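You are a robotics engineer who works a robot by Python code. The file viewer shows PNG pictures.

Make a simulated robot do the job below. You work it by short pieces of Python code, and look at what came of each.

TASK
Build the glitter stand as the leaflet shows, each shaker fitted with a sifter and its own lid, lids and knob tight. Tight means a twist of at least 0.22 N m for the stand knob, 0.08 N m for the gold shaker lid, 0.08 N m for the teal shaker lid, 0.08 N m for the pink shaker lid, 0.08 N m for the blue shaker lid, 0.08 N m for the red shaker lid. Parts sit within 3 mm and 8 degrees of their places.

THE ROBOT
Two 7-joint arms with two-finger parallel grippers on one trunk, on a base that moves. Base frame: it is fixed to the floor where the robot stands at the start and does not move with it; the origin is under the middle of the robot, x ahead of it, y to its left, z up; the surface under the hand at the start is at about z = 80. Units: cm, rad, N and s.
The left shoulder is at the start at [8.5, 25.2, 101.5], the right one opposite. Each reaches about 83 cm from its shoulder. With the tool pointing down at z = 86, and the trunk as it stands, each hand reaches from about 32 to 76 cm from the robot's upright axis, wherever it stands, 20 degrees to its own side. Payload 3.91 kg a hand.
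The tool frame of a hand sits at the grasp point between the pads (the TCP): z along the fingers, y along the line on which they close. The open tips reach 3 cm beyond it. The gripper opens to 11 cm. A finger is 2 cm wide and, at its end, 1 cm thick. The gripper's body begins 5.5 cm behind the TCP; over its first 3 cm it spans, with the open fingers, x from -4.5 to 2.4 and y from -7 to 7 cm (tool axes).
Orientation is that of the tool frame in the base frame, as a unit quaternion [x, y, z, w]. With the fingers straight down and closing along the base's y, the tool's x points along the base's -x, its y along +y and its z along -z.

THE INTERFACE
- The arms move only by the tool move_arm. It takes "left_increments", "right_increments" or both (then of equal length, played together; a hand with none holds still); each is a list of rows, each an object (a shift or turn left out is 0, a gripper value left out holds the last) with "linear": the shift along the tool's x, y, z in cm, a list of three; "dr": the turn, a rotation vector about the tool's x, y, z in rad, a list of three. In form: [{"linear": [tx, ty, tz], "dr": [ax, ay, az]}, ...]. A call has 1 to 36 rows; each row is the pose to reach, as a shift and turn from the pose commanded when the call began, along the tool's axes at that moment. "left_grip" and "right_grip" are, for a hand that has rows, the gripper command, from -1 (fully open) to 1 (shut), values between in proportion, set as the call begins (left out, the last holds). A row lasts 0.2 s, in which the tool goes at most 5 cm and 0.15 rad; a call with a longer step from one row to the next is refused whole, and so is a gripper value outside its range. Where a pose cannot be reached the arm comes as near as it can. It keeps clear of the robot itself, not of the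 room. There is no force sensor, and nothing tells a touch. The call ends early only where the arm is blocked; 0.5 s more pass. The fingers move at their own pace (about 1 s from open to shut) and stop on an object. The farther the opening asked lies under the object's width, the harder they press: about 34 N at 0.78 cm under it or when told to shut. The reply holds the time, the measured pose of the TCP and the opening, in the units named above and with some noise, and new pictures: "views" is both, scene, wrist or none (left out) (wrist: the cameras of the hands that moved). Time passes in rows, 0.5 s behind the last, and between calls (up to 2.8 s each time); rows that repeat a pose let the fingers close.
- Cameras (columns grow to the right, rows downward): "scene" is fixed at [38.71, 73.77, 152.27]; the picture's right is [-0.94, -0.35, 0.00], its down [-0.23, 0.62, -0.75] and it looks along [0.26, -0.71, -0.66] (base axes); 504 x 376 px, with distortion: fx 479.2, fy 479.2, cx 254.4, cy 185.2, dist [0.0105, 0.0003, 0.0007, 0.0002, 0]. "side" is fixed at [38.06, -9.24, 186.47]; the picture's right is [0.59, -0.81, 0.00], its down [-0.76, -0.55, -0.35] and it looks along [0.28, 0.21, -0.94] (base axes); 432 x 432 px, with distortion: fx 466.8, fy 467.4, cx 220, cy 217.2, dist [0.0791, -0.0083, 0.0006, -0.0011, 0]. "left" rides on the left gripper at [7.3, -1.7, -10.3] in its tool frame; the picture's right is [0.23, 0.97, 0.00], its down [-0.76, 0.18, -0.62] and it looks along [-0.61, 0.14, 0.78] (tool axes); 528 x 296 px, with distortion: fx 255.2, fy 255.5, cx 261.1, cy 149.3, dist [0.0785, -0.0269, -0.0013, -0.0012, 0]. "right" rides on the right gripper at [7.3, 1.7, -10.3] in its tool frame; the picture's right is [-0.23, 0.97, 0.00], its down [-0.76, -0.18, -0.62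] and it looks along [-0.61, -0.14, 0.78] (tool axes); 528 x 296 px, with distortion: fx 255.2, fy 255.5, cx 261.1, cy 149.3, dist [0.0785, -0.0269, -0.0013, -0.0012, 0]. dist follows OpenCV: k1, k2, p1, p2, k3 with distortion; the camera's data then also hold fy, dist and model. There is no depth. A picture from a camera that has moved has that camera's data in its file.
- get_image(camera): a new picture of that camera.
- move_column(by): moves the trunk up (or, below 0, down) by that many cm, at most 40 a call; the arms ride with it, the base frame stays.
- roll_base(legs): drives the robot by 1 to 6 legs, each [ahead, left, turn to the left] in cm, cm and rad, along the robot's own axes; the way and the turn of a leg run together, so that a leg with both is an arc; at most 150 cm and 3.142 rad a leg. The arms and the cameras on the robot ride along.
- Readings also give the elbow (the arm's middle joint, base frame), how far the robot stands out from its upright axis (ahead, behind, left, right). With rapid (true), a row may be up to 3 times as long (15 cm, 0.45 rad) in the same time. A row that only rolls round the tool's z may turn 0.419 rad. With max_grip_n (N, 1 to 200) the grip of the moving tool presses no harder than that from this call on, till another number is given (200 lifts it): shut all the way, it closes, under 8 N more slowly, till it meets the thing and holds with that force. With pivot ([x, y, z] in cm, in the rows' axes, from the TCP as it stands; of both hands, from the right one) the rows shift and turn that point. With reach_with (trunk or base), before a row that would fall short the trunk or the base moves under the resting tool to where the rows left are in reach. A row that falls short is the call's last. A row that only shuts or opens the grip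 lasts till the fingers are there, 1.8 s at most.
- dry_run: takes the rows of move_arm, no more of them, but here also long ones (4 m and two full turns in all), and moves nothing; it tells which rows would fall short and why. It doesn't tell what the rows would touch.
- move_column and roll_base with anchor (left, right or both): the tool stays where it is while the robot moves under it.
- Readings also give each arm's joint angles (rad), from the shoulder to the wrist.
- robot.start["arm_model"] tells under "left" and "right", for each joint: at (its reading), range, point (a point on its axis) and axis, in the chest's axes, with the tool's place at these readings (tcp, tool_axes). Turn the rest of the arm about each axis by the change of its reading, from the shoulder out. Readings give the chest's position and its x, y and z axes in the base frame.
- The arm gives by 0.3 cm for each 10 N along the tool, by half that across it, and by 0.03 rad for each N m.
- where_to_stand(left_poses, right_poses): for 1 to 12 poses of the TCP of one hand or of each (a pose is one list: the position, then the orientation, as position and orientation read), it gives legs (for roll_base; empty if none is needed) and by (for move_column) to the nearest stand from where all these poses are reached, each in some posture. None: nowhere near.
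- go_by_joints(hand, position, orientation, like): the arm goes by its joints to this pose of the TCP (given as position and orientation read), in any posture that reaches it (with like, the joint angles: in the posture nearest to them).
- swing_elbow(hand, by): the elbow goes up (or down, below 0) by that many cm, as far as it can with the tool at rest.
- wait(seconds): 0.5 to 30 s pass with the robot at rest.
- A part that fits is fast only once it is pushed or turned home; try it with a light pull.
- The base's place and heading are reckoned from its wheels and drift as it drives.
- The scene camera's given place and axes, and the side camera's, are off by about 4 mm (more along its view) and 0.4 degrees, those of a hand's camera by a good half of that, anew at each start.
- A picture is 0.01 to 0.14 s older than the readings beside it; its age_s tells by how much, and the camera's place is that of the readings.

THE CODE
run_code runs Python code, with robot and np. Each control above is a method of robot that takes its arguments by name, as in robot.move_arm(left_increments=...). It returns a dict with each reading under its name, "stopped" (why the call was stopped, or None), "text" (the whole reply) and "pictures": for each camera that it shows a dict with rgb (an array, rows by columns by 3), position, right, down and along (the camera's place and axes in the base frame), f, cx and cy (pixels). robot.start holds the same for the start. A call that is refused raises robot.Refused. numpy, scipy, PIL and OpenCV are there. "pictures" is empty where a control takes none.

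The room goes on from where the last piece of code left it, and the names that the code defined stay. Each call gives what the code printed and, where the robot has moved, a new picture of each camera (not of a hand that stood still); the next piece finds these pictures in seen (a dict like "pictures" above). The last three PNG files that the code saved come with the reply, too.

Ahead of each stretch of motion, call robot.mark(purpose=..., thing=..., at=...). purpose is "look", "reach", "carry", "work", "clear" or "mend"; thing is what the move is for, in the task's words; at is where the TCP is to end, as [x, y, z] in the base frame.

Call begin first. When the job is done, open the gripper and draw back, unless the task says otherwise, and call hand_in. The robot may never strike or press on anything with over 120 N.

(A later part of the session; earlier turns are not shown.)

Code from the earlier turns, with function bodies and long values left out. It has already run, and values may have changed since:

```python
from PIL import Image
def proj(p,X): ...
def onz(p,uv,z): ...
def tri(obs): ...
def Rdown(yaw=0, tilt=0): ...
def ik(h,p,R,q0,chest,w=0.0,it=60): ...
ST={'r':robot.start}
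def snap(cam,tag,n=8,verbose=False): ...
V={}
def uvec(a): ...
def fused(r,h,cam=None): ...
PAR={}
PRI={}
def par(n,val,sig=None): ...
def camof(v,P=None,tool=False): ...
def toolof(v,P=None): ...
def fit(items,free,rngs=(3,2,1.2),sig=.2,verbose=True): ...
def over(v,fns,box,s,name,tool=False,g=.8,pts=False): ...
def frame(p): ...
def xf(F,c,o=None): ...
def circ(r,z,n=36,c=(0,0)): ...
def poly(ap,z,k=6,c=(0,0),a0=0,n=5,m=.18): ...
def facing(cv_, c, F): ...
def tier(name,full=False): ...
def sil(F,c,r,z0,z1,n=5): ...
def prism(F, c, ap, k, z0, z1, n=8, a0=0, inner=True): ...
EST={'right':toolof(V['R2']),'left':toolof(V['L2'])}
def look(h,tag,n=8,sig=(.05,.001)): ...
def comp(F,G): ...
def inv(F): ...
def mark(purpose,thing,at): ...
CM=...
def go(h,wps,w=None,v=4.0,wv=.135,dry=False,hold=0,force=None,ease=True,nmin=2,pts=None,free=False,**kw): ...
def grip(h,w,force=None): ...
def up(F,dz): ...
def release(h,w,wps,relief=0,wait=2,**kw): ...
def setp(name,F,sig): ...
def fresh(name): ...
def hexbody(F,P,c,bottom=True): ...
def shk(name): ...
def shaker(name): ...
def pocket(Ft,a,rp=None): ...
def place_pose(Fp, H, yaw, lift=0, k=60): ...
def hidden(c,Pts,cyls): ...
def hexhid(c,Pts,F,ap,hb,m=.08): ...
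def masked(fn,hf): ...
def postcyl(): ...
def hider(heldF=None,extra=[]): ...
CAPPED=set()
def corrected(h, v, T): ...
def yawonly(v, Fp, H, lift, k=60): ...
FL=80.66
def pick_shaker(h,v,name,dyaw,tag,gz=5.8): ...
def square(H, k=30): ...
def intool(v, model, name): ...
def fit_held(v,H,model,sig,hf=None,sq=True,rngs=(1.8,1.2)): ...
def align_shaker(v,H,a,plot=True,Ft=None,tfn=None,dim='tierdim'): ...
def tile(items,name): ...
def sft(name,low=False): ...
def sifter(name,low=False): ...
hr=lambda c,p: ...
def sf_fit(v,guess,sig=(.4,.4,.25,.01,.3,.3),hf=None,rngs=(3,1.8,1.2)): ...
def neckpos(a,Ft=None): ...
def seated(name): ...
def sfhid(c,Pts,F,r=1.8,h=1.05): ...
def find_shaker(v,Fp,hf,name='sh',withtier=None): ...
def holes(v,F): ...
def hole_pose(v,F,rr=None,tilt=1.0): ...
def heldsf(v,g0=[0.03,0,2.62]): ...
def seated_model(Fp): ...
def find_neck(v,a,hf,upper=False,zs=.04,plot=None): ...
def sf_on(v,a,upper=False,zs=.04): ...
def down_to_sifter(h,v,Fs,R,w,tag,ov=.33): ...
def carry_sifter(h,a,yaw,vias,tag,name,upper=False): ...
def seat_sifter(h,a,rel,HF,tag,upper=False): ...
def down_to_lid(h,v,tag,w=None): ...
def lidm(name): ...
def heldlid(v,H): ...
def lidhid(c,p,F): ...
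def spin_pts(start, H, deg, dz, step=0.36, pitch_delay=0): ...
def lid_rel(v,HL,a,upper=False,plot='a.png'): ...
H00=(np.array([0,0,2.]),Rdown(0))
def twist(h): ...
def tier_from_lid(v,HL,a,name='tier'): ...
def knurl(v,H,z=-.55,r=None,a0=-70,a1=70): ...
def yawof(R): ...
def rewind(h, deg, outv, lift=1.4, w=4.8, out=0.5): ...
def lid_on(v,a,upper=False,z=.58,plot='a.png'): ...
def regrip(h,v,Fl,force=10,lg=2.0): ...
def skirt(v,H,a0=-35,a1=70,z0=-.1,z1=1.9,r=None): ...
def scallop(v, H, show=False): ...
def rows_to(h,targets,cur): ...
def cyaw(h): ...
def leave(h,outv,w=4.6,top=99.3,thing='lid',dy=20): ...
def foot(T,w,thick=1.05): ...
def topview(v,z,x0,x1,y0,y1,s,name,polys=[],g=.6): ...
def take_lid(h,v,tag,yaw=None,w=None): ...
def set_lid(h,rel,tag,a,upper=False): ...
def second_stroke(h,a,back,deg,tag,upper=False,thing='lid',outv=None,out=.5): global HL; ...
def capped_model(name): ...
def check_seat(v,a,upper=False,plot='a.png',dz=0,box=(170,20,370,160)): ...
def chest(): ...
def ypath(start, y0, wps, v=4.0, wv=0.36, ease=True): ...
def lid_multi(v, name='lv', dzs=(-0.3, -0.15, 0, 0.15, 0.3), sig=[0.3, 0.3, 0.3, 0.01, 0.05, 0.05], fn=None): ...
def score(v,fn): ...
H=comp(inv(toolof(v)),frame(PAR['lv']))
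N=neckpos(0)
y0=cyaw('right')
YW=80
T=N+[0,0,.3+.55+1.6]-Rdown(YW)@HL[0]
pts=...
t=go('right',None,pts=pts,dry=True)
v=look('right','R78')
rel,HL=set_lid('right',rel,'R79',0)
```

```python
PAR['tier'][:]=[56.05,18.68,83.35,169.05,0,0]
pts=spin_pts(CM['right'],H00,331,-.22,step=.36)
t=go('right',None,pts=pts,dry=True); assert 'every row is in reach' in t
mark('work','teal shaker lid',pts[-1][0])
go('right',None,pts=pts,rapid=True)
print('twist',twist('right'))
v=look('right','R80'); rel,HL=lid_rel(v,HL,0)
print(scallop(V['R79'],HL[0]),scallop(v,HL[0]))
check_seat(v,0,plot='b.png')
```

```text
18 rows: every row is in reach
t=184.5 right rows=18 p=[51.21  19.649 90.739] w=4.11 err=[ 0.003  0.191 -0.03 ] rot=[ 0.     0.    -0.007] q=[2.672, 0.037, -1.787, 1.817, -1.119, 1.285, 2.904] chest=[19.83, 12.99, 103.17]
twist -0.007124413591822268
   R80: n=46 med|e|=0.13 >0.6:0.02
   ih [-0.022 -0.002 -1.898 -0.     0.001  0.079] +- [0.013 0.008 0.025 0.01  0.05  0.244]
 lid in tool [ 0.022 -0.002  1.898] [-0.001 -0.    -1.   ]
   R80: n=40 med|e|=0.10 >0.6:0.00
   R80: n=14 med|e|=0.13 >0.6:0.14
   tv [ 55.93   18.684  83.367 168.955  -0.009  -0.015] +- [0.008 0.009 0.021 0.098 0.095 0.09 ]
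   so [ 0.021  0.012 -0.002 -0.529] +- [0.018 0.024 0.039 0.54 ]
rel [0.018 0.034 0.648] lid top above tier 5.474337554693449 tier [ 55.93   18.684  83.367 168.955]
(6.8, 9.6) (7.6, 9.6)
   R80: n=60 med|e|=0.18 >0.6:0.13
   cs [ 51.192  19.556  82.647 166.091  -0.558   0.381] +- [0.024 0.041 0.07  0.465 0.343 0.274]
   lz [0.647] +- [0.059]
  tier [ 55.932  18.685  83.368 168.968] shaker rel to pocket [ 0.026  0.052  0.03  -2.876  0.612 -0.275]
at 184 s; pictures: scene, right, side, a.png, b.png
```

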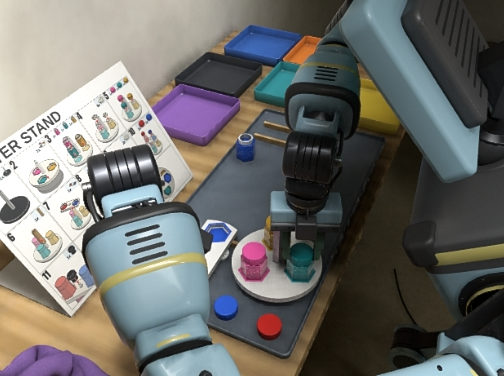

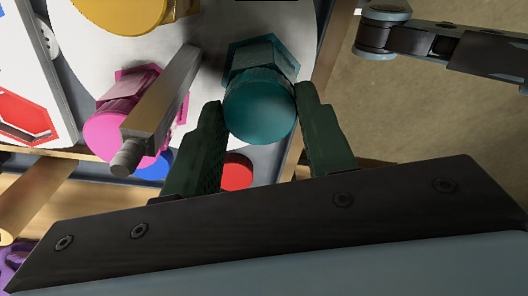

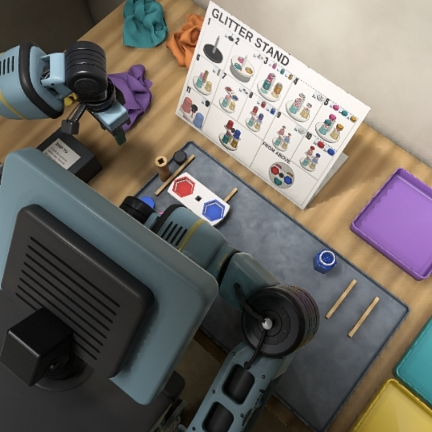

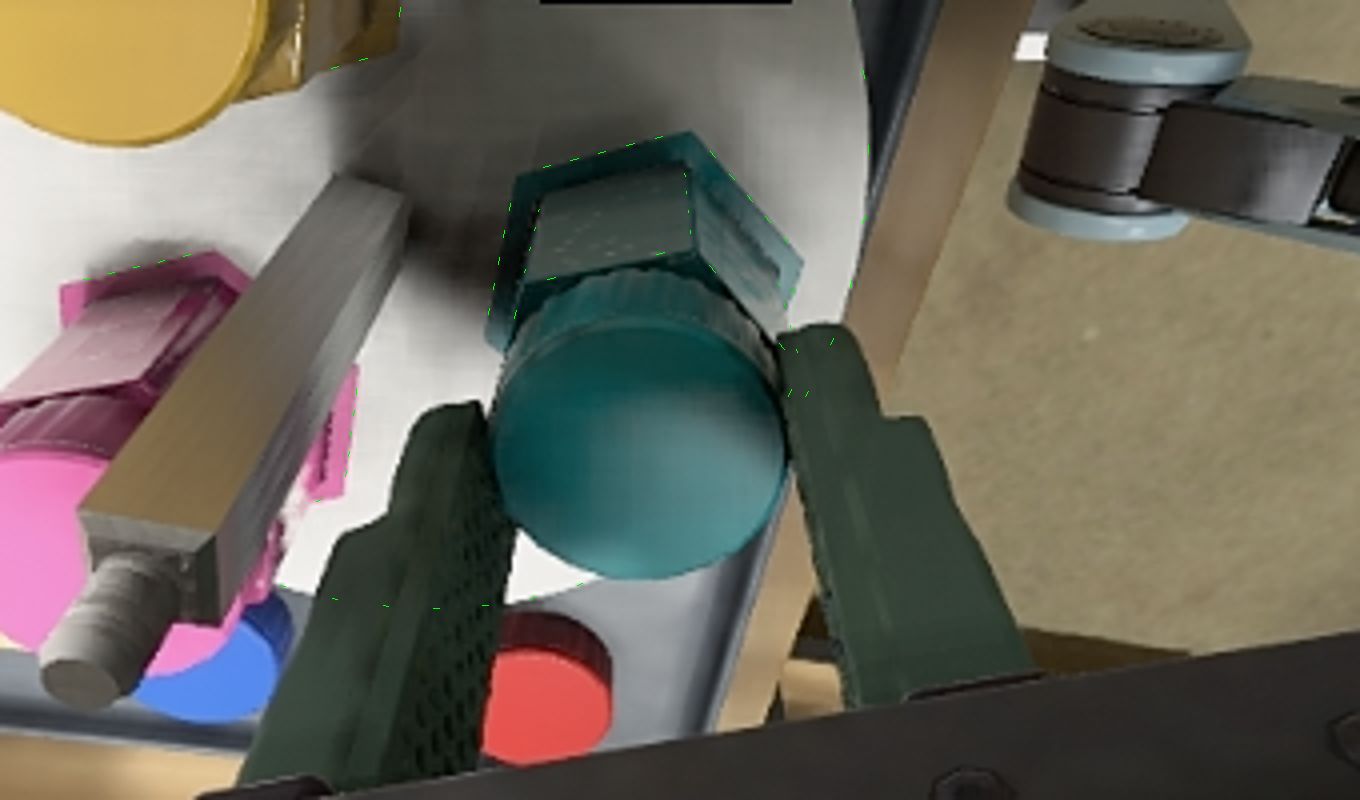

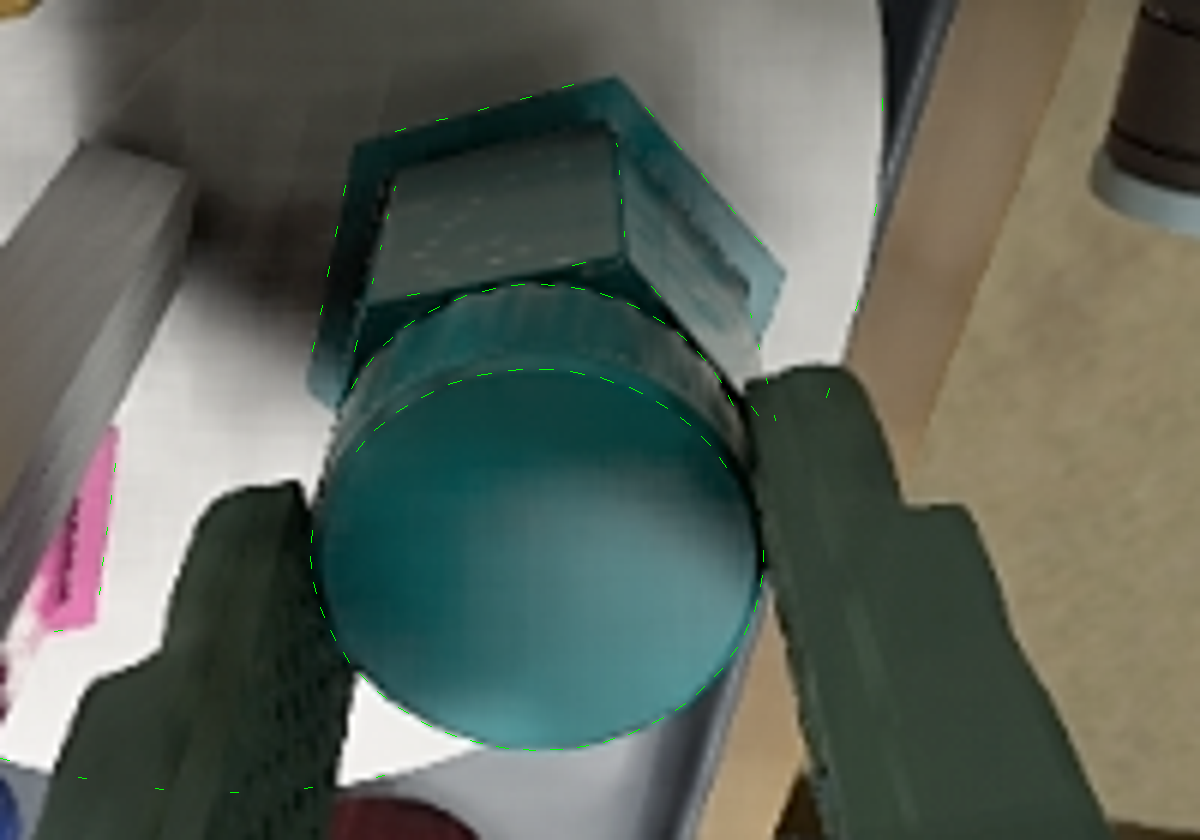

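```python
def lid_state(v,a,upper=False,plot='a.png'):
    check_seat(v,a,upper,plot=plot)
    Fl=comp(frame(PAR['cs']),(np.array([0,0,5.58+PAR['lz'][0]]),np.eye(3))); H=comp(inv(toolof(v)),Fl); print('  lid in tool',H[0]); return Fl,H
def windback(h,deg,w=4.9,dz=.1,wait=3):
    st=up(CM[h],dz); return go(h,None,pts=[st]*wait+spin_pts(st,H00,-deg,0,step=.36),w=w,rapid=True)
PAR['tier'][:]=[55.98,18.68,83.35,169.0,0,0]
mark('reach','teal shaker lid',CM['right'][0])
windback('right',92)
v=look('right','R81'); Fl,H=lid_state(v,0)
```

```text
t=186.9 right rows=9 p=[51.256 19.622 90.802] w=4.88 err=[ 0.05   0.165 -0.068] rot=[-0.  0.  0.] q=[2.501, 0.061, -1.628, 1.815, -1.264, 1.461, 1.36] chest=[19.79, 12.94, 102.95]
   R81: n=57 med|e|=0.16 >0.6:0.09
   cs [ 51.271  19.568  82.675 167.586  -0.077  -0.635] +- [0.051 0.033 0.077 0.525 0.362 0.437]
   lz [0.65] +- [0.068]
  tier [ 55.925  18.664  83.413 169.067] shaker rel to pocket [-0.052 -0.005  0.011 -1.481 -0.045  0.639]
  lid in tool [-0.066  0.023  1.898]
at 187 s; pictures: scene, right, side, a.png
```

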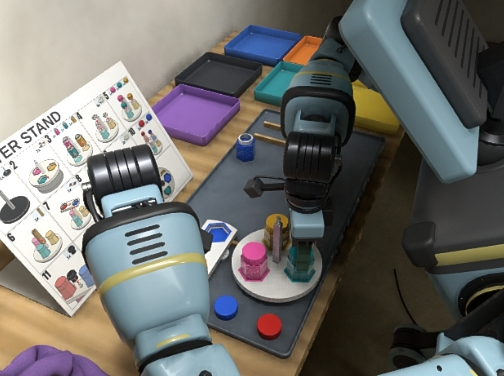

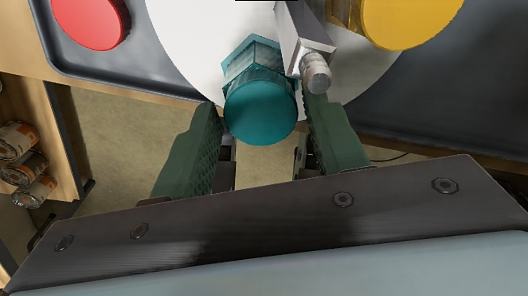

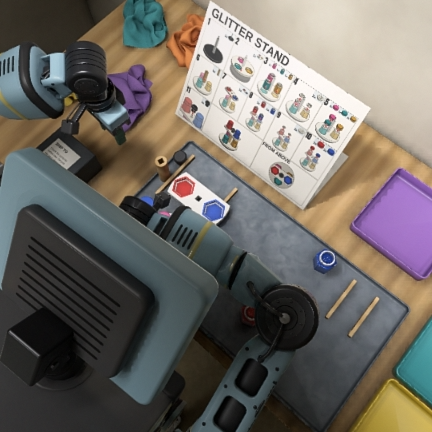

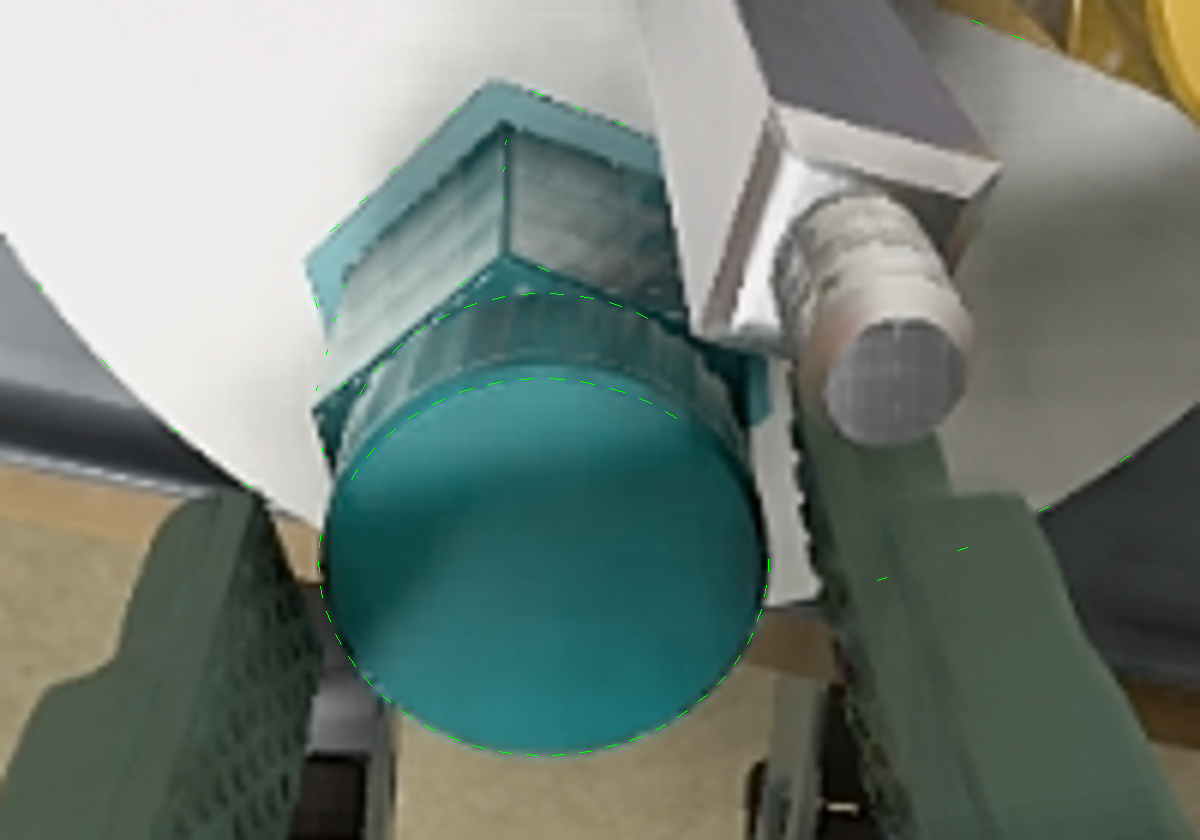

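```python
def home_lid(h,a,H,deg,tag,thing,upper=False):
    mark('work',thing,CM[h][0])
    grip(h,0,10); v=look(h,tag+'a'); Hc=(np.array([H[0][0],0,H[0][2]]),H00[1]); s0=scallop(v,Hc[0]); t0=twist(h)
    go(h,None,pts=spin_pts(CM[h],Hc,deg,-.1,step=.25),rapid=True); t1=twist(h)
    v=look(h,tag+'b'); Fl,H=lid_state(v,a,upper); print('knurl phase',s0,scallop(v,H[0]),'twist',t0,t1); return v,H
def final_twist(h,a,H,tag,upper=False,deg=7):
    st=up(CM[h],-.04); Hc=(np.array([H[0][0],0,H[0][2]]),H00[1]); t0=twist(h)
    go(h,None,pts=[st,st]+spin_pts(st,Hc,deg,0,step=.1),w=0,force=20,rapid=True)
    v=look(h,tag); Fl,H=lid_state(v,a,upper,plot='b.png'); print('knurl phase',scallop(v,H[0]),'twist',t0,twist(h)); return v,H
v,H=home_lid('right',0,H,68,'R82','teal shaker lid')
v,H=final_twist('right',0,H,'R83')
```

```text
t=187.9 right rows=1 p=[51.253 19.612 90.802] w=4.03 err=[ 0.046  0.155 -0.068] rot=[-0.  0.  0.] q=[2.501, 0.061, -1.628, 1.815, -1.264, 1.461, 1.36] chest=[19.79, 12.95, 102.95]
t=189.6 right rows=6 p=[51.107 19.497 90.748] w=4.06 err=[-0.082  0.111 -0.021] rot=[ 0.007 -0.001  0.   ] q=[2.611, 0.052, -1.742, 1.826, -1.176, 1.328, 2.508] chest=[19.73, 13.05, 103.38]
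   R82b: n=62 med|e|=0.16 >0.6:0.06
   cs [ 51.14   19.526  82.691 164.844   0.29    0.005] +- [0.023 0.042 0.071 0.475 0.381 0.251]
   lz [0.638] +- [0.063]
  tier [ 55.84   18.627  83.425 169.02 ] shaker rel to pocket [-0.009  0.013  0.016 -4.176 -0.28  -0.064]
  lid in tool [ 0.032 -0.014  1.839]
knurl phase (11.1, 5.6) (5.6, 5.8) twist 0.0001991341829193645 0.00036573003637108413
t=190.9 right rows=5 p=[51.351 19.594 90.768] w=4.0 err=[0.158 0.205 0.038] rot=[-0.001  0.     0.015] q=[2.621, 0.045, -1.752, 1.82, -1.164, 1.323, 2.609] chest=[19.73, 13.04, 103.38]
   R83: n=61 med|e|=0.17 >0.6:0.03
   cs [ 51.347  19.554  82.726 165.051  -0.365   0.19 ] +- [0.022 0.041 0.071 0.453 0.37  0.253]
   lz [0.644] +- [0.063]
  tier [ 56.064  18.679  83.467 168.991] shaker rel to pocket [ 0.003  0.041  0.009 -3.94   0.394 -0.12 ]
  lid in tool [ 0.009 -0.015  1.818]
knurl phase (14.1, 7.3) twist 0.00036573003637108413 0.014688754433375356
at 191 s; pictures: scene, right, side, a.png, b.png
```

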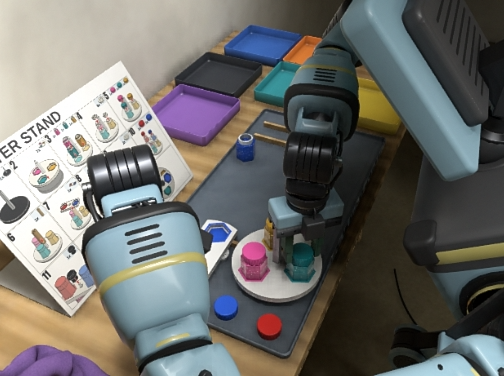

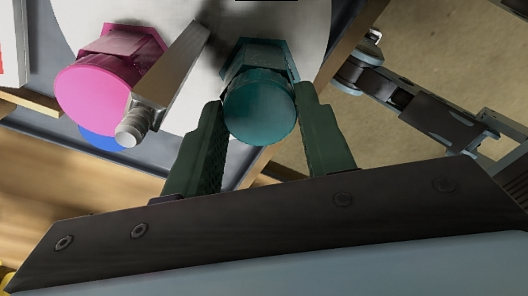

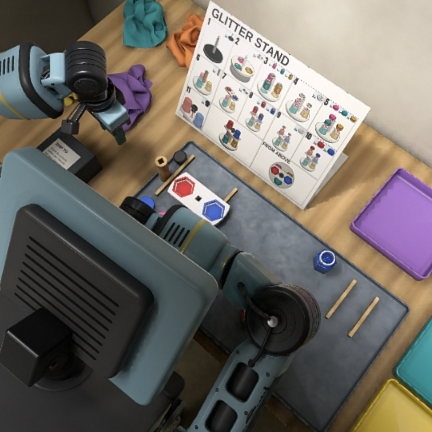

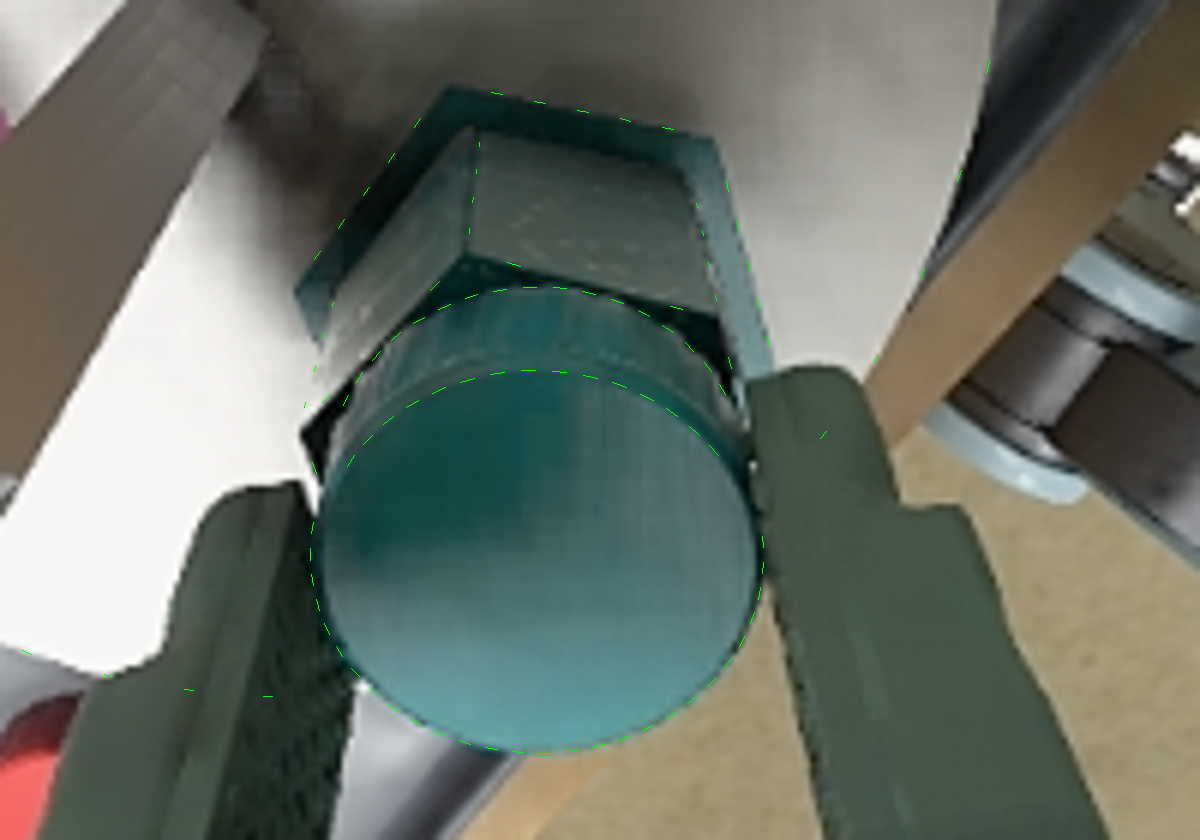

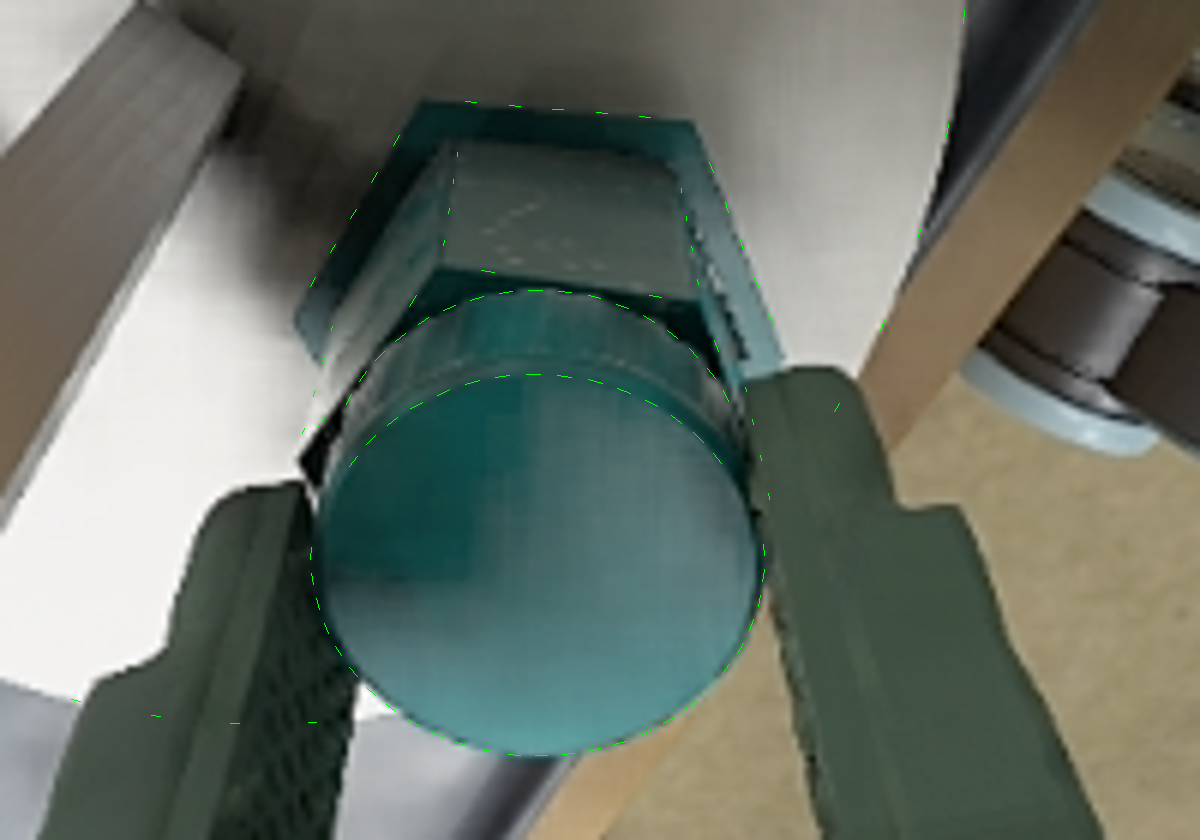

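```python
CAPPED.add('teal'); PAR['tier'][:]=[55.95,18.66,83.35,169.0,0,0]
leave('right',uvec(169),4.8,top=94.2,thing='teal shaker lid',dy=10)
v=look('right','R84'); check_seat(v,0,plot='b.png')
y0=cyaw('right'); print(y0)
RS=np.array([54.61,-5.43,FL+5.8])
mark('reach','red shaker',RS)
pts=ypath(CM['right'],y0,[([50.2,11,94.6],-175),([53.8,-3.5,93.8],-88),(RS+[0,0,4.5],-78,2)],wv=.25)
t=go('right',None,pts=pts,dry=True); assert 'every row is in reach' in t
go('right',None,pts=pts,w=6.2,rapid=True)
v=look('right','R85'); fresh('red'); fit([(v,shaker('red'))],['red'],(5,3,1.8,1.2)); over(v,[shaker('red')],(100,0,440,200),4,'a.png')
```

```text
t=192.9 right rows=7 p=[50.202 19.724 94.125] w=4.81 err=[-0.009  0.145 -0.075] rot=[ 0.    -0.001 -0.003] q=[2.653, 0.054, -1.672, 1.815, -1.121, 1.395, 2.466] chest=[19.72, 13.04, 103.38]
   R84: n=69 med|e|=0.17 >0.6:0.12
   cs [ 51.274  19.561  82.587 165.343  -0.482  -0.255] +- [0.029 0.045 0.085 0.523 0.468 0.322]
   lz [0.628] +- [0.076]
  tier [ 55.965  18.676  83.348 168.985] shaker rel to pocket [-0.02   0.027 -0.01  -3.641  0.423  0.341]
-224.0
13 rows: every row is in reach
t=195.9 right rows=13 p=[54.563 -5.297 90.942] w=6.2 err=[-0.047  0.133 -0.018] rot=[0.004 0.002 0.003] q=[2.307, 0.831, -1.454, 2.19, -1.372, 1.689, -0.407] chest=[19.8, 13.01, 103.22]
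   R85: n=78 med|e|=0.17 >0.6:0.04
   red [54.637 -5.238 11.323] +- [0.006 0.006 0.358]
at 196 s; pictures: scene, right, side, b.png, a.png
```

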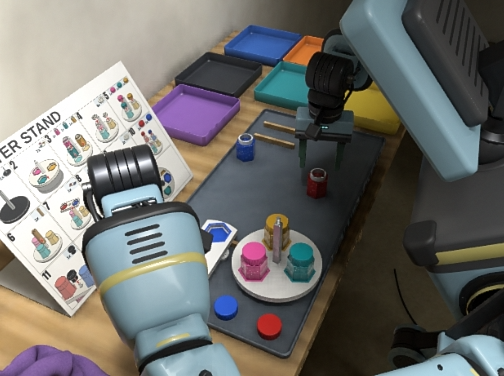

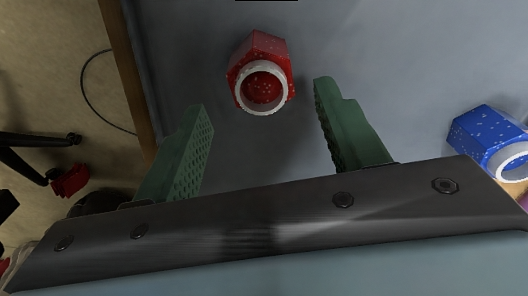

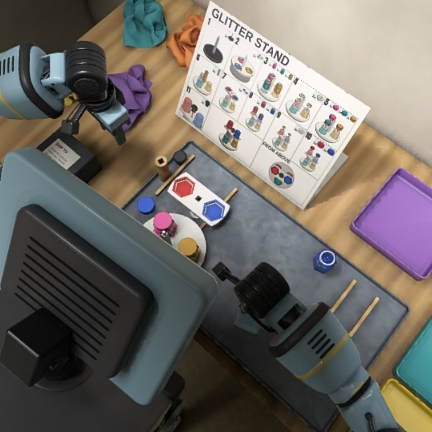

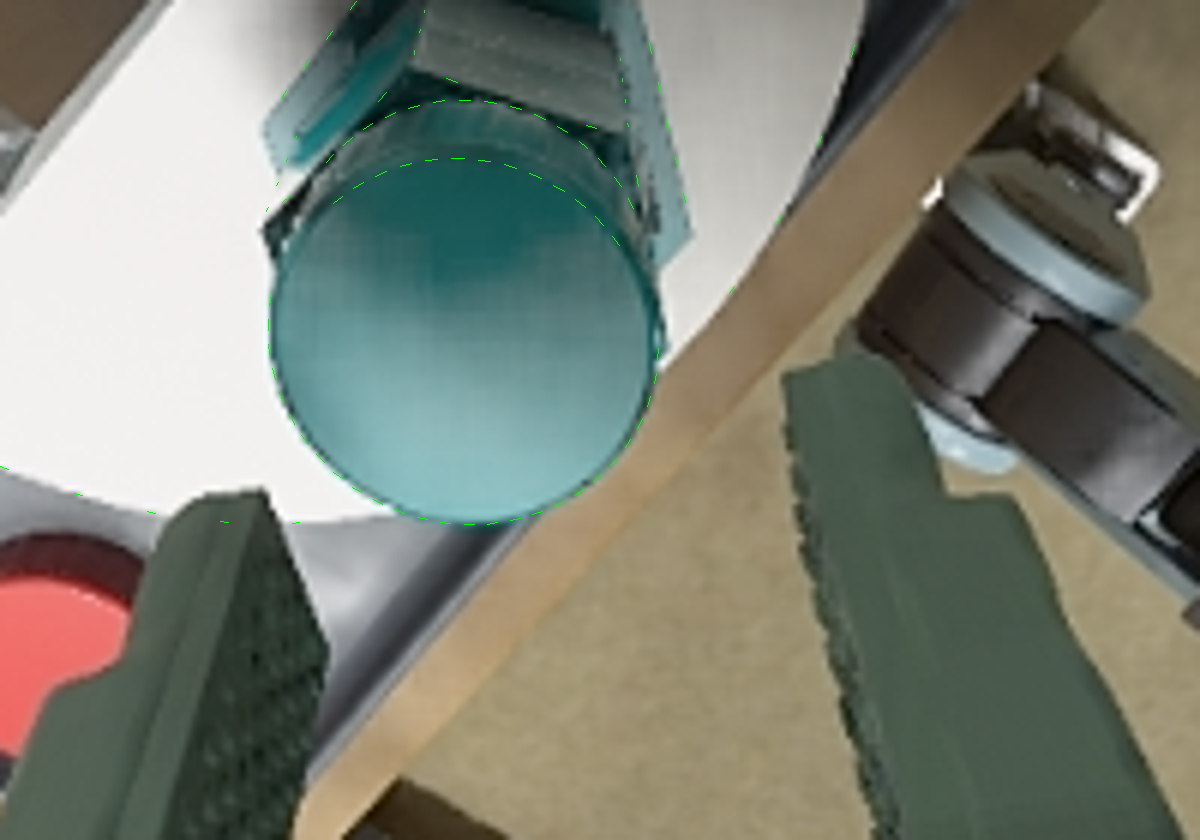

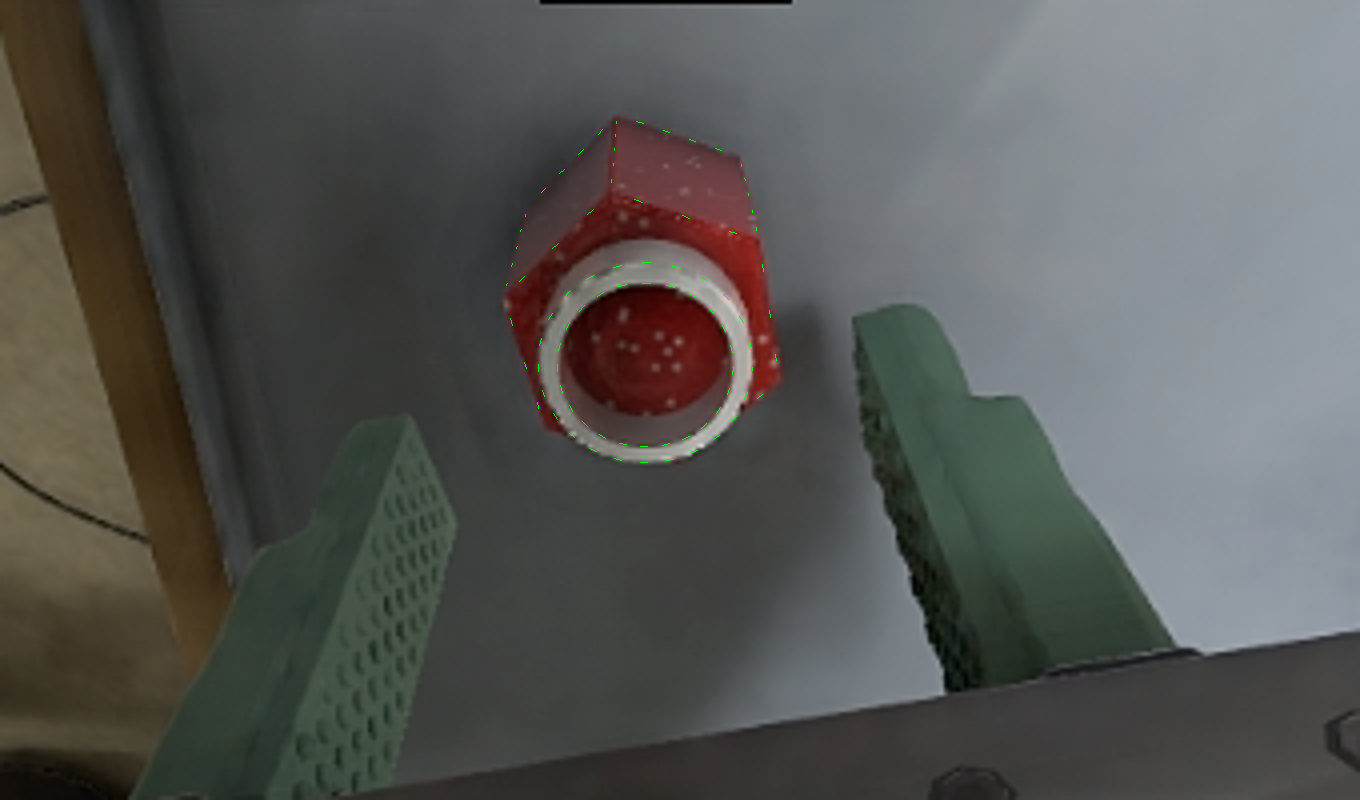

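```python
r=ST['r']; cam=robot.get_image(camera='left')['pictures']['left']; p,R,ps=fused(r,'left',cam); EST['left']=(p,R); print(p,CM['left'][0])
vL=look('left','L86'); sd=snap('side','side86',8); sc=snap('scene','scene86',8)
Image.fromarray(vL['rgb']).resize((1056,592),Image.LANCZOS).save('a.png')
par('spdim',[1.4,8.75,.631],[.2,.5,.05]); par('sp',[70.1,31.25,FL+8.75,0,0,0],[.5,.5,.5,60,.02,.02])
def spacer(name,bottom=True):
    # frame at the centre of the top face
    def fn(P,c):
        F=frame(P[name]); r_,h_,hw=P['spdim']
        o=[xf(F,circ(r_,0,30),{'rng':3}),xf(F,poly(hw,0,4,n=4,m=.2),{'rng':3})]+sil(F,c,r_,-h_+.2,-.3,12)
        k=xf(F,circ(r_,-h_,30)); k[2]['vis']=(facing(k,c,F)>.08)&bottom; o.append(k)
        return o
    return fn
for t in ['R58','L86']: print(t,proj(camof(V[t]),np.array([[70.1,31.25,89.4],[70.1,31.25,80.7]])))
over(V['R58'],[spacer('sp')],(0,60,160,220),6,'b.png')
```

```text
[66.899 40.973 98.899] [67. 41. 99.]
R58 [[ 26.015 163.473]
 [100.202  95.381]]
L86 [[137.884  96.89 ]
 [167.217  59.537]]
at 196 s; pictures: a.png, b.png
```

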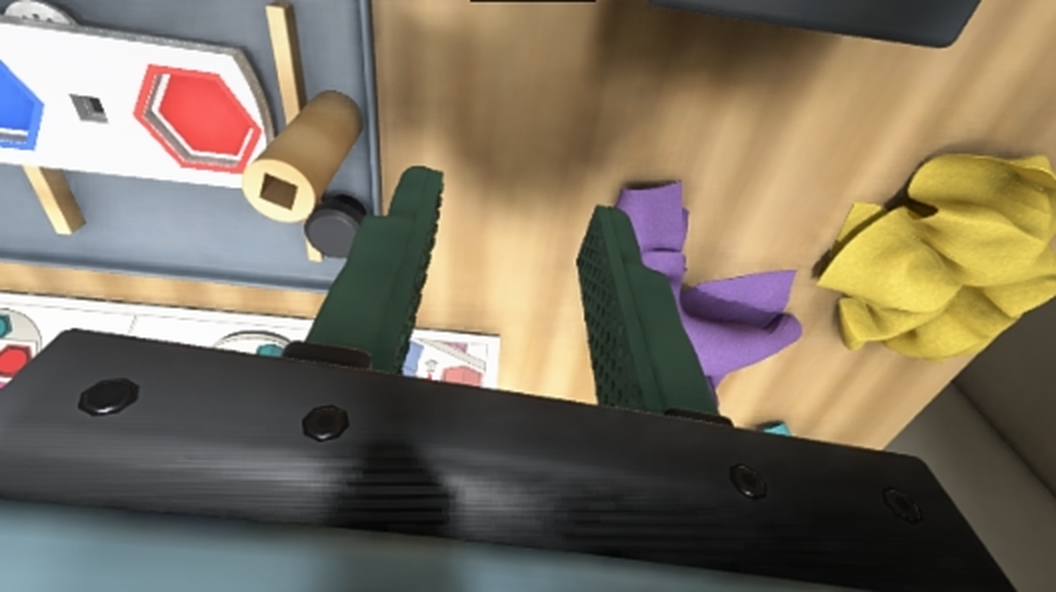

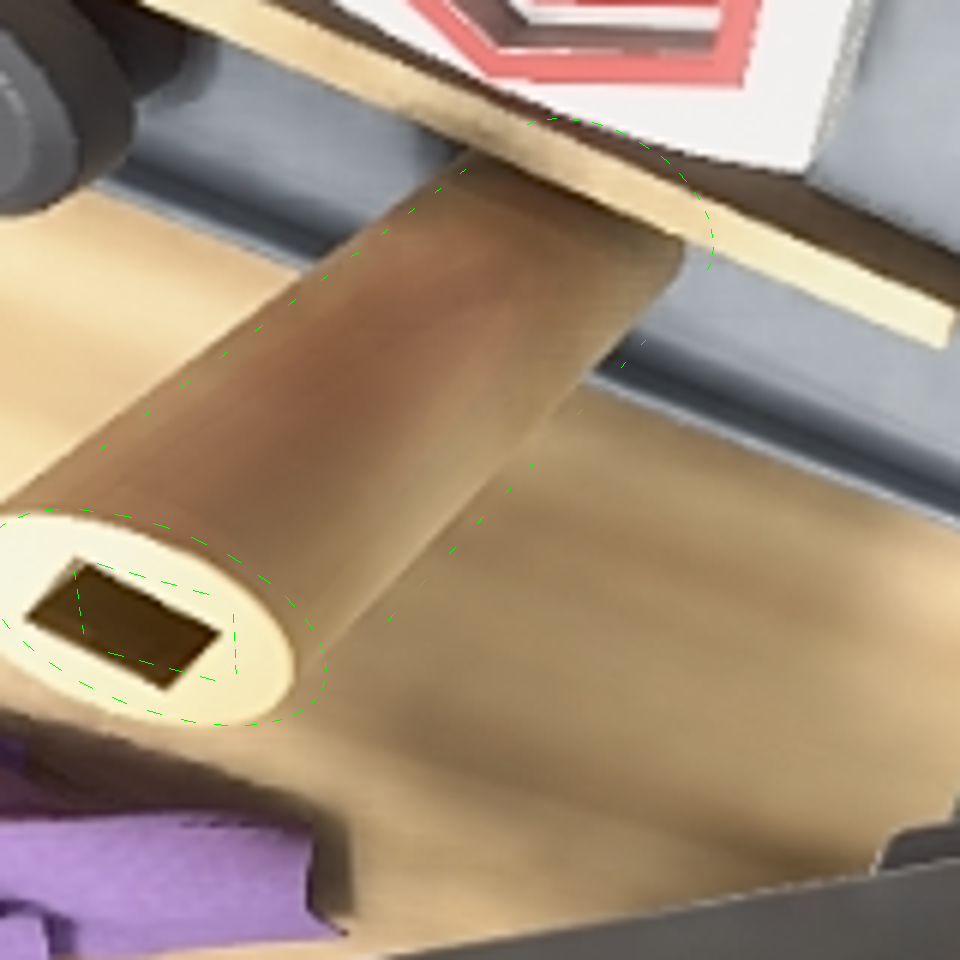

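```python
a=np.array([[12.2,152.3],[36.2,165],[27.3,174.5],[3.7,162.8]]); b=np.array([[265,173],[298,185],[291,209],[259,197]])/2-.25
X,e=tri([(camof(V['R58']),a.mean(0)),(camof(vL),b.mean(0))]); print(X,e)
qa=onz(camof(V['R58']),a,X[2]); qb=onz(camof(vL),b,X[2])
for q in(qa,qb):
    d=np.roll(q,-1,0)-q; print(np.degrees(np.arctan2(d[:,1],d[:,0]))%90,np.linalg.norm(d,axis=1))
d=np.roll(qb,-1,0)-qb; yw=np.mean(np.degrees(np.arctan2(d[:,1],d[:,0]))%90)
par('sp',[*X,yw,0,0],[.5,.5,.5,10,.02,.02]); par('spdim',[1.4,X[2]-FL,.631],[.2,.3,.05])
def sp_floor(P,c):
    Q=dict(P); Q['spdim']=np.array([P['spdim'][0],P['sp'][2]-FL,P['spdim'][2]]); return spacer('sp')(Q,c)
PRI['n_R58'][1][:3]=.2; PRI['n_L86'][1][:3]=.08
fit([(vL,sp_floor),(V['R58'],spacer('sp',False))],['sp','spdim','n_R58','n_L86'],(3,2,1.2))
PAR['spdim'][1]=PAR['sp'][2]-FL
over(vL,[spacer('sp')],(100,30,200,125),9,'a.png')
```

```text
[70.17  31.301 89.398] [array([4.82, 0.  ]), array([-0.11,  2.44])]
[64.627 65.816 65.518 66.102] [1.237 1.199 1.23  1.219]
[69.508 64.723 67.618 64.496] [1.25  1.249 1.252 1.208]
   L86: n=82 med|e|=0.08 >0.6:0.02
   R58: n=61 med|e|=0.10 >0.6:0.02
   sp [70.035 31.381 89.405 65.759 -0.003  0.001] +- [0.081 0.077 0.042 1.095 0.02  0.02 ]
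   spdim [1.393 8.738 0.625] +- [0.007 0.3   0.006]
   n_R58 [-0.378 -0.073  0.028  0.     0.     0.   ] +- [0.081 0.114 0.07  0.001 0.001 0.001]
   n_L86 [ 0.064  0.01  -0.006  0.    -0.     0.   ] +- [0.074 0.075 0.074 0.001 0.001 0.001]
at 196 s; pictures: a.png
```

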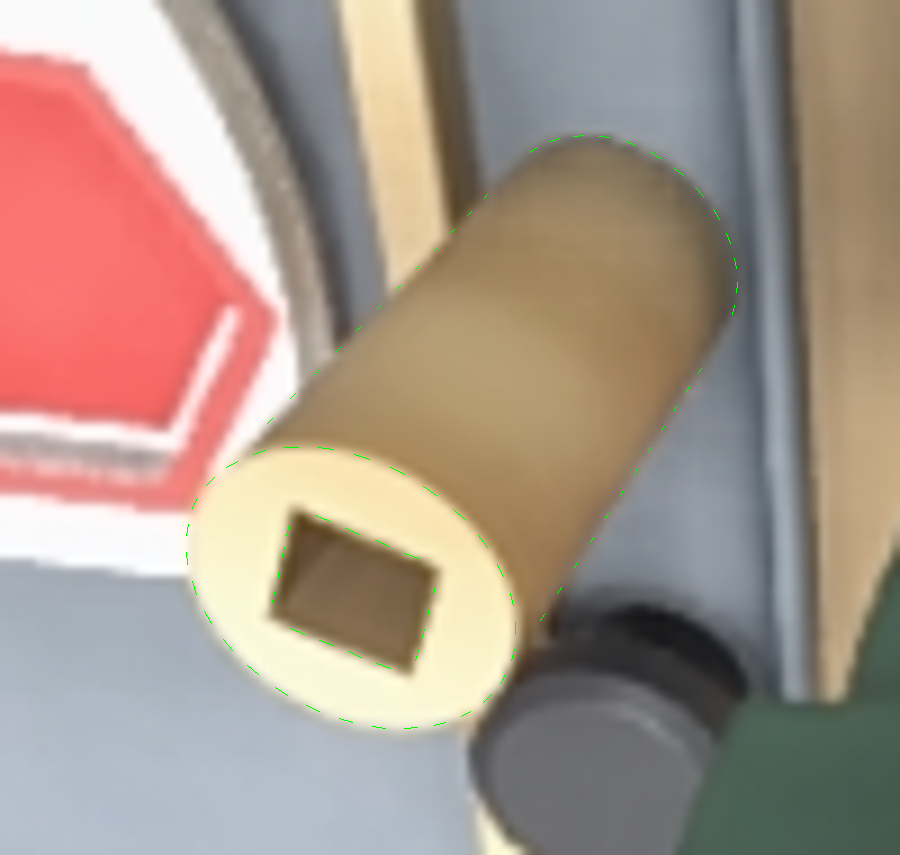

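```python
par('postdim',[.598,9.95,.12,.45,10.1],[.03,.3,.05,.1,.3]) # half width, chamfer start above the tier's top, -, top half width, top
def postm(name,zlo=.3,hid=None,top=True):
    def fn(P,c):
        F=frame(P[name]); hw,H=P['postdim'][:2]
        o=prism(F,c,hw,4,zlo,H-.15,14,inner=True)
        if top:
            k=xf(F,poly(hw,H,4,n=4,m=.2),{'rng':2,'w':.8}); k[2]['vis']=facing(k,c,F)>.1; o.append(k)
        return o
    return fn
def lowhid(c,p):
    h=np.zeros(len(p),bool)
    for a in(0,120,240): h|=hexhid(c,p,pocket(frame(PAR['tier']),a),2.1,6.25,.1)
    return h
for t in ['R77','R79','R80','R82b','R83','R59','R64','R72b']:
    vv=V[t]; par('tv',PAR['tier'],[.4,.4,.2,3,.05,.05]); PAR['tv'][3]={'R59':173.1,'R64':172.1,'R72b':170.5}.get(t,169)
    if t=='R59': PAR['tv'][:2]=[56.146,18.65]
    fit([(vv,masked(tier('tv'),lambda c,p:hider()(c,p)))],['tv'],(3,1.8,1.2),verbose=False)
    par('po',[*PAR['tv'][:3],-8,0,0],[.06,.06,.01,5,.05,.05])
    print(t,'tier',PAR['tv'][:4]); fit([(vv,masked(postm('po'),lowhid))],['po','postdim'],(4,3,1.8,1.2))
    if t=='R80': over(vv,[postm('po')],(80,20,260,190),6,'a.png')
```

```text
R77 tier [ 56.037  18.774  83.497 169.117]
   R77: n=35 med|e|=0.05 >0.6:0.00
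   po [56.037 18.766 83.497 -6.983 -0.003 -0.003] +- [0.048 0.035 0.01  0.71  0.047 0.049]
   postdim [ 0.595  9.798  0.12   0.45  10.1  ] +- [0.008 0.066 0.05  0.1   0.3  ]
R79 tier [ 56.103  18.677  83.362 169.058]
   R79: n=27 med|e|=0.09 >0.6:0.07
   po [56.104 18.669 83.362 -7.288  0.005  0.002] +- [0.052 0.04  0.01  1.91  0.048 0.049]
   postdim [ 0.593  9.789  0.12   0.45  10.1  ] +- [0.022 0.057 0.05  0.1   0.3  ]
R80 tier [ 55.932  18.683  83.373 168.96 ]
   R80: n=49 med|e|=0.11 >0.6:0.06
   po [55.926 18.68  83.373 -7.43   0.002  0.001] +- [0.032 0.049 0.01  0.428 0.047 0.044]
   postdim [ 0.598  9.797  0.12   0.45  10.1  ] +- [0.005 0.064 0.05  0.1   0.3  ]
R82b tier [ 55.84   18.627  83.426 169.021]
   R82b: n=31 med|e|=0.09 >0.6:0.03
   po [55.848 18.617 83.425 -7.631  0.008  0.029] +- [0.027 0.056 0.01  2.554 0.049 0.043]
   postdim [ 0.596  9.786  0.12   0.45  10.1  ] +- [0.007 0.081 0.05  0.1   0.3  ]
R83 tier [ 56.064  18.679  83.469 168.984]
   R83: n=45 med|e|=0.08 >0.6:0.02
   po [ 56.053  18.663  83.469 -11.706   0.008   0.012] +- [0.018 0.054 0.01  0.329 0.049 0.042]
   postdim [ 0.631  9.865  0.12   0.45  10.1  ] +- [0.007 0.077 0.05  0.1   0.3  ]
R59 tier [ 56.16   18.644  83.394 173.33 ]
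   R59: n=38 med|e|=0.04 >0.6:0.03
   po [56.142 18.645 83.394 -6.891 -0.007  0.015] +- [0.02  0.049 0.01  0.332 0.049 0.043]
   postdim [ 0.588  9.962  0.12   0.45  10.1  ] +- [0.009 0.123 0.05  0.1   0.3  ]
R64 tier [ 55.978  18.67   83.38  172.101]
   R64: n=17 med|e|=0.05 >0.6:0.00
   po [55.975 18.682 83.381 -7.45   0.001 -0.001] +- [0.058 0.038 0.01  3.891 0.047 0.05 ]
   postdim [ 0.6   10.076  0.12   0.45  10.1  ] +- [0.008 0.066 0.05  0.1   0.3  ]
R72b tier [ 55.878  18.642  83.333 170.505]
   R72b: n=50 med|e|=0.11 >0.6:0.06
   po [55.88  18.62  83.333 -6.929  0.022  0.006] +- [0.054 0.019 0.01  0.414 0.041 0.049]
   postdim [ 0.601 10.055  0.12   0.45  10.1  ] +- [0.006 0.079 0.05  0.1   0.3  ]
at 196 s; pictures: a.png
```

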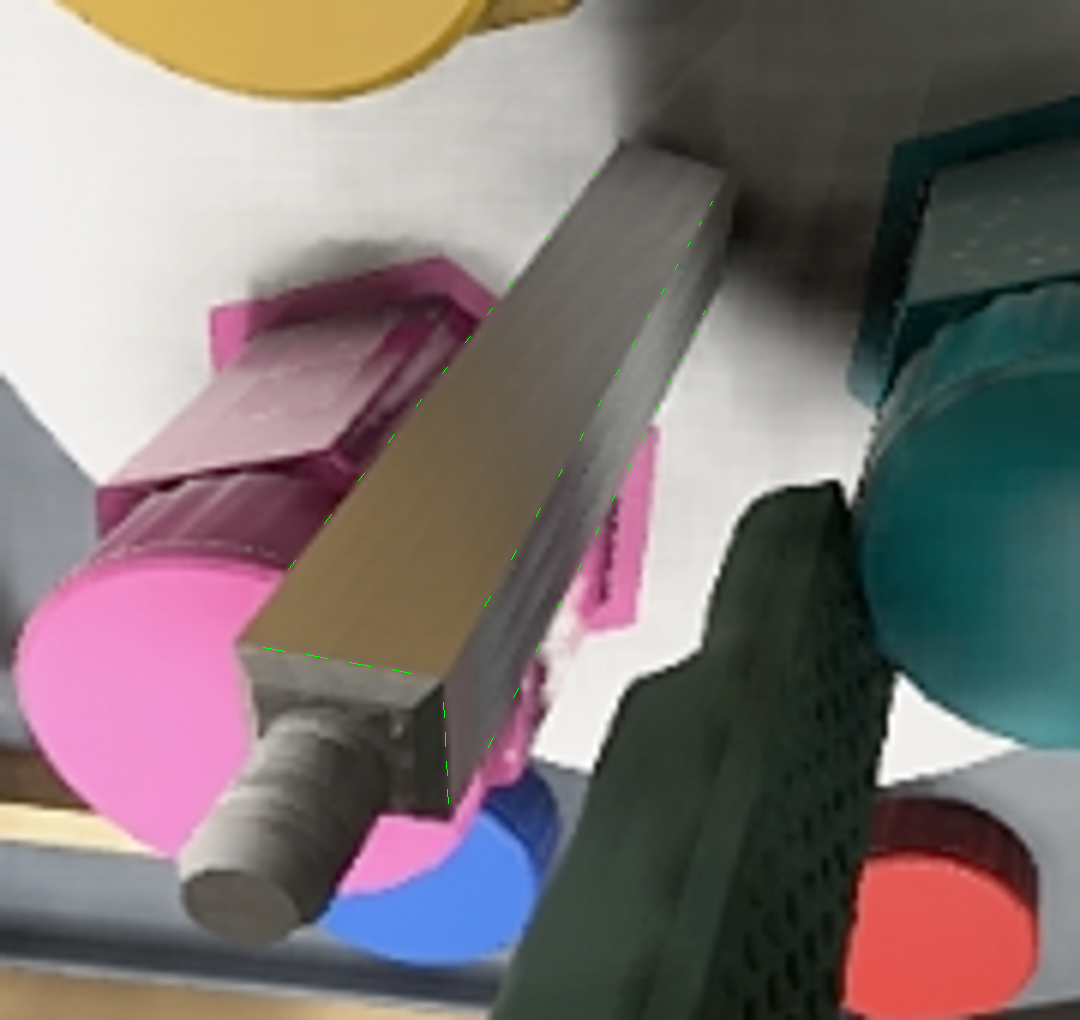

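```python
POSTYAW=-7.2; par('postdim',[.597,9.80,.12,.45,10.1],[.005,.05,.05,.1,.3])
SP=PAR['sp'][:3]+[0,0,.3]
mark('reach','wooden spacer',SP)
go('left',[(SP+[-.3,1.2,5.5],Rdown(-10)),(SP+[0,0,3.6],Rdown(-10),1.8)],v=3.5,w=4.6)
v=look('left','L87'); fresh('sp'); PRI['sp'][1][:]=[.4,.4,.08,5,.02,.02]
fit([(v,spacer('sp'))],['sp'],(5,3,1.8,1.2)); over(v,[spacer('sp')],(170,0,370,140),6,'a.png')
```

```text
t=197.6 left rows=6 p=[69.939 31.582 93.243] w=4.56 err=[-0.095  0.201 -0.062] rot=[0.002 0.001 0.   ] q=[2.384, 0.597, -1.576, 1.538, 1.74, -1.691, 0.777] chest=[19.8, 13.02, 103.22]
   L87: n=74 med|e|=0.21 >0.6:0.07
   sp [69.885 31.522 89.506 65.844 -0.005  0.001] +- [0.018 0.006 0.036 1.451 0.02  0.02 ]
at 198 s; pictures: scene, left, side, a.png
```

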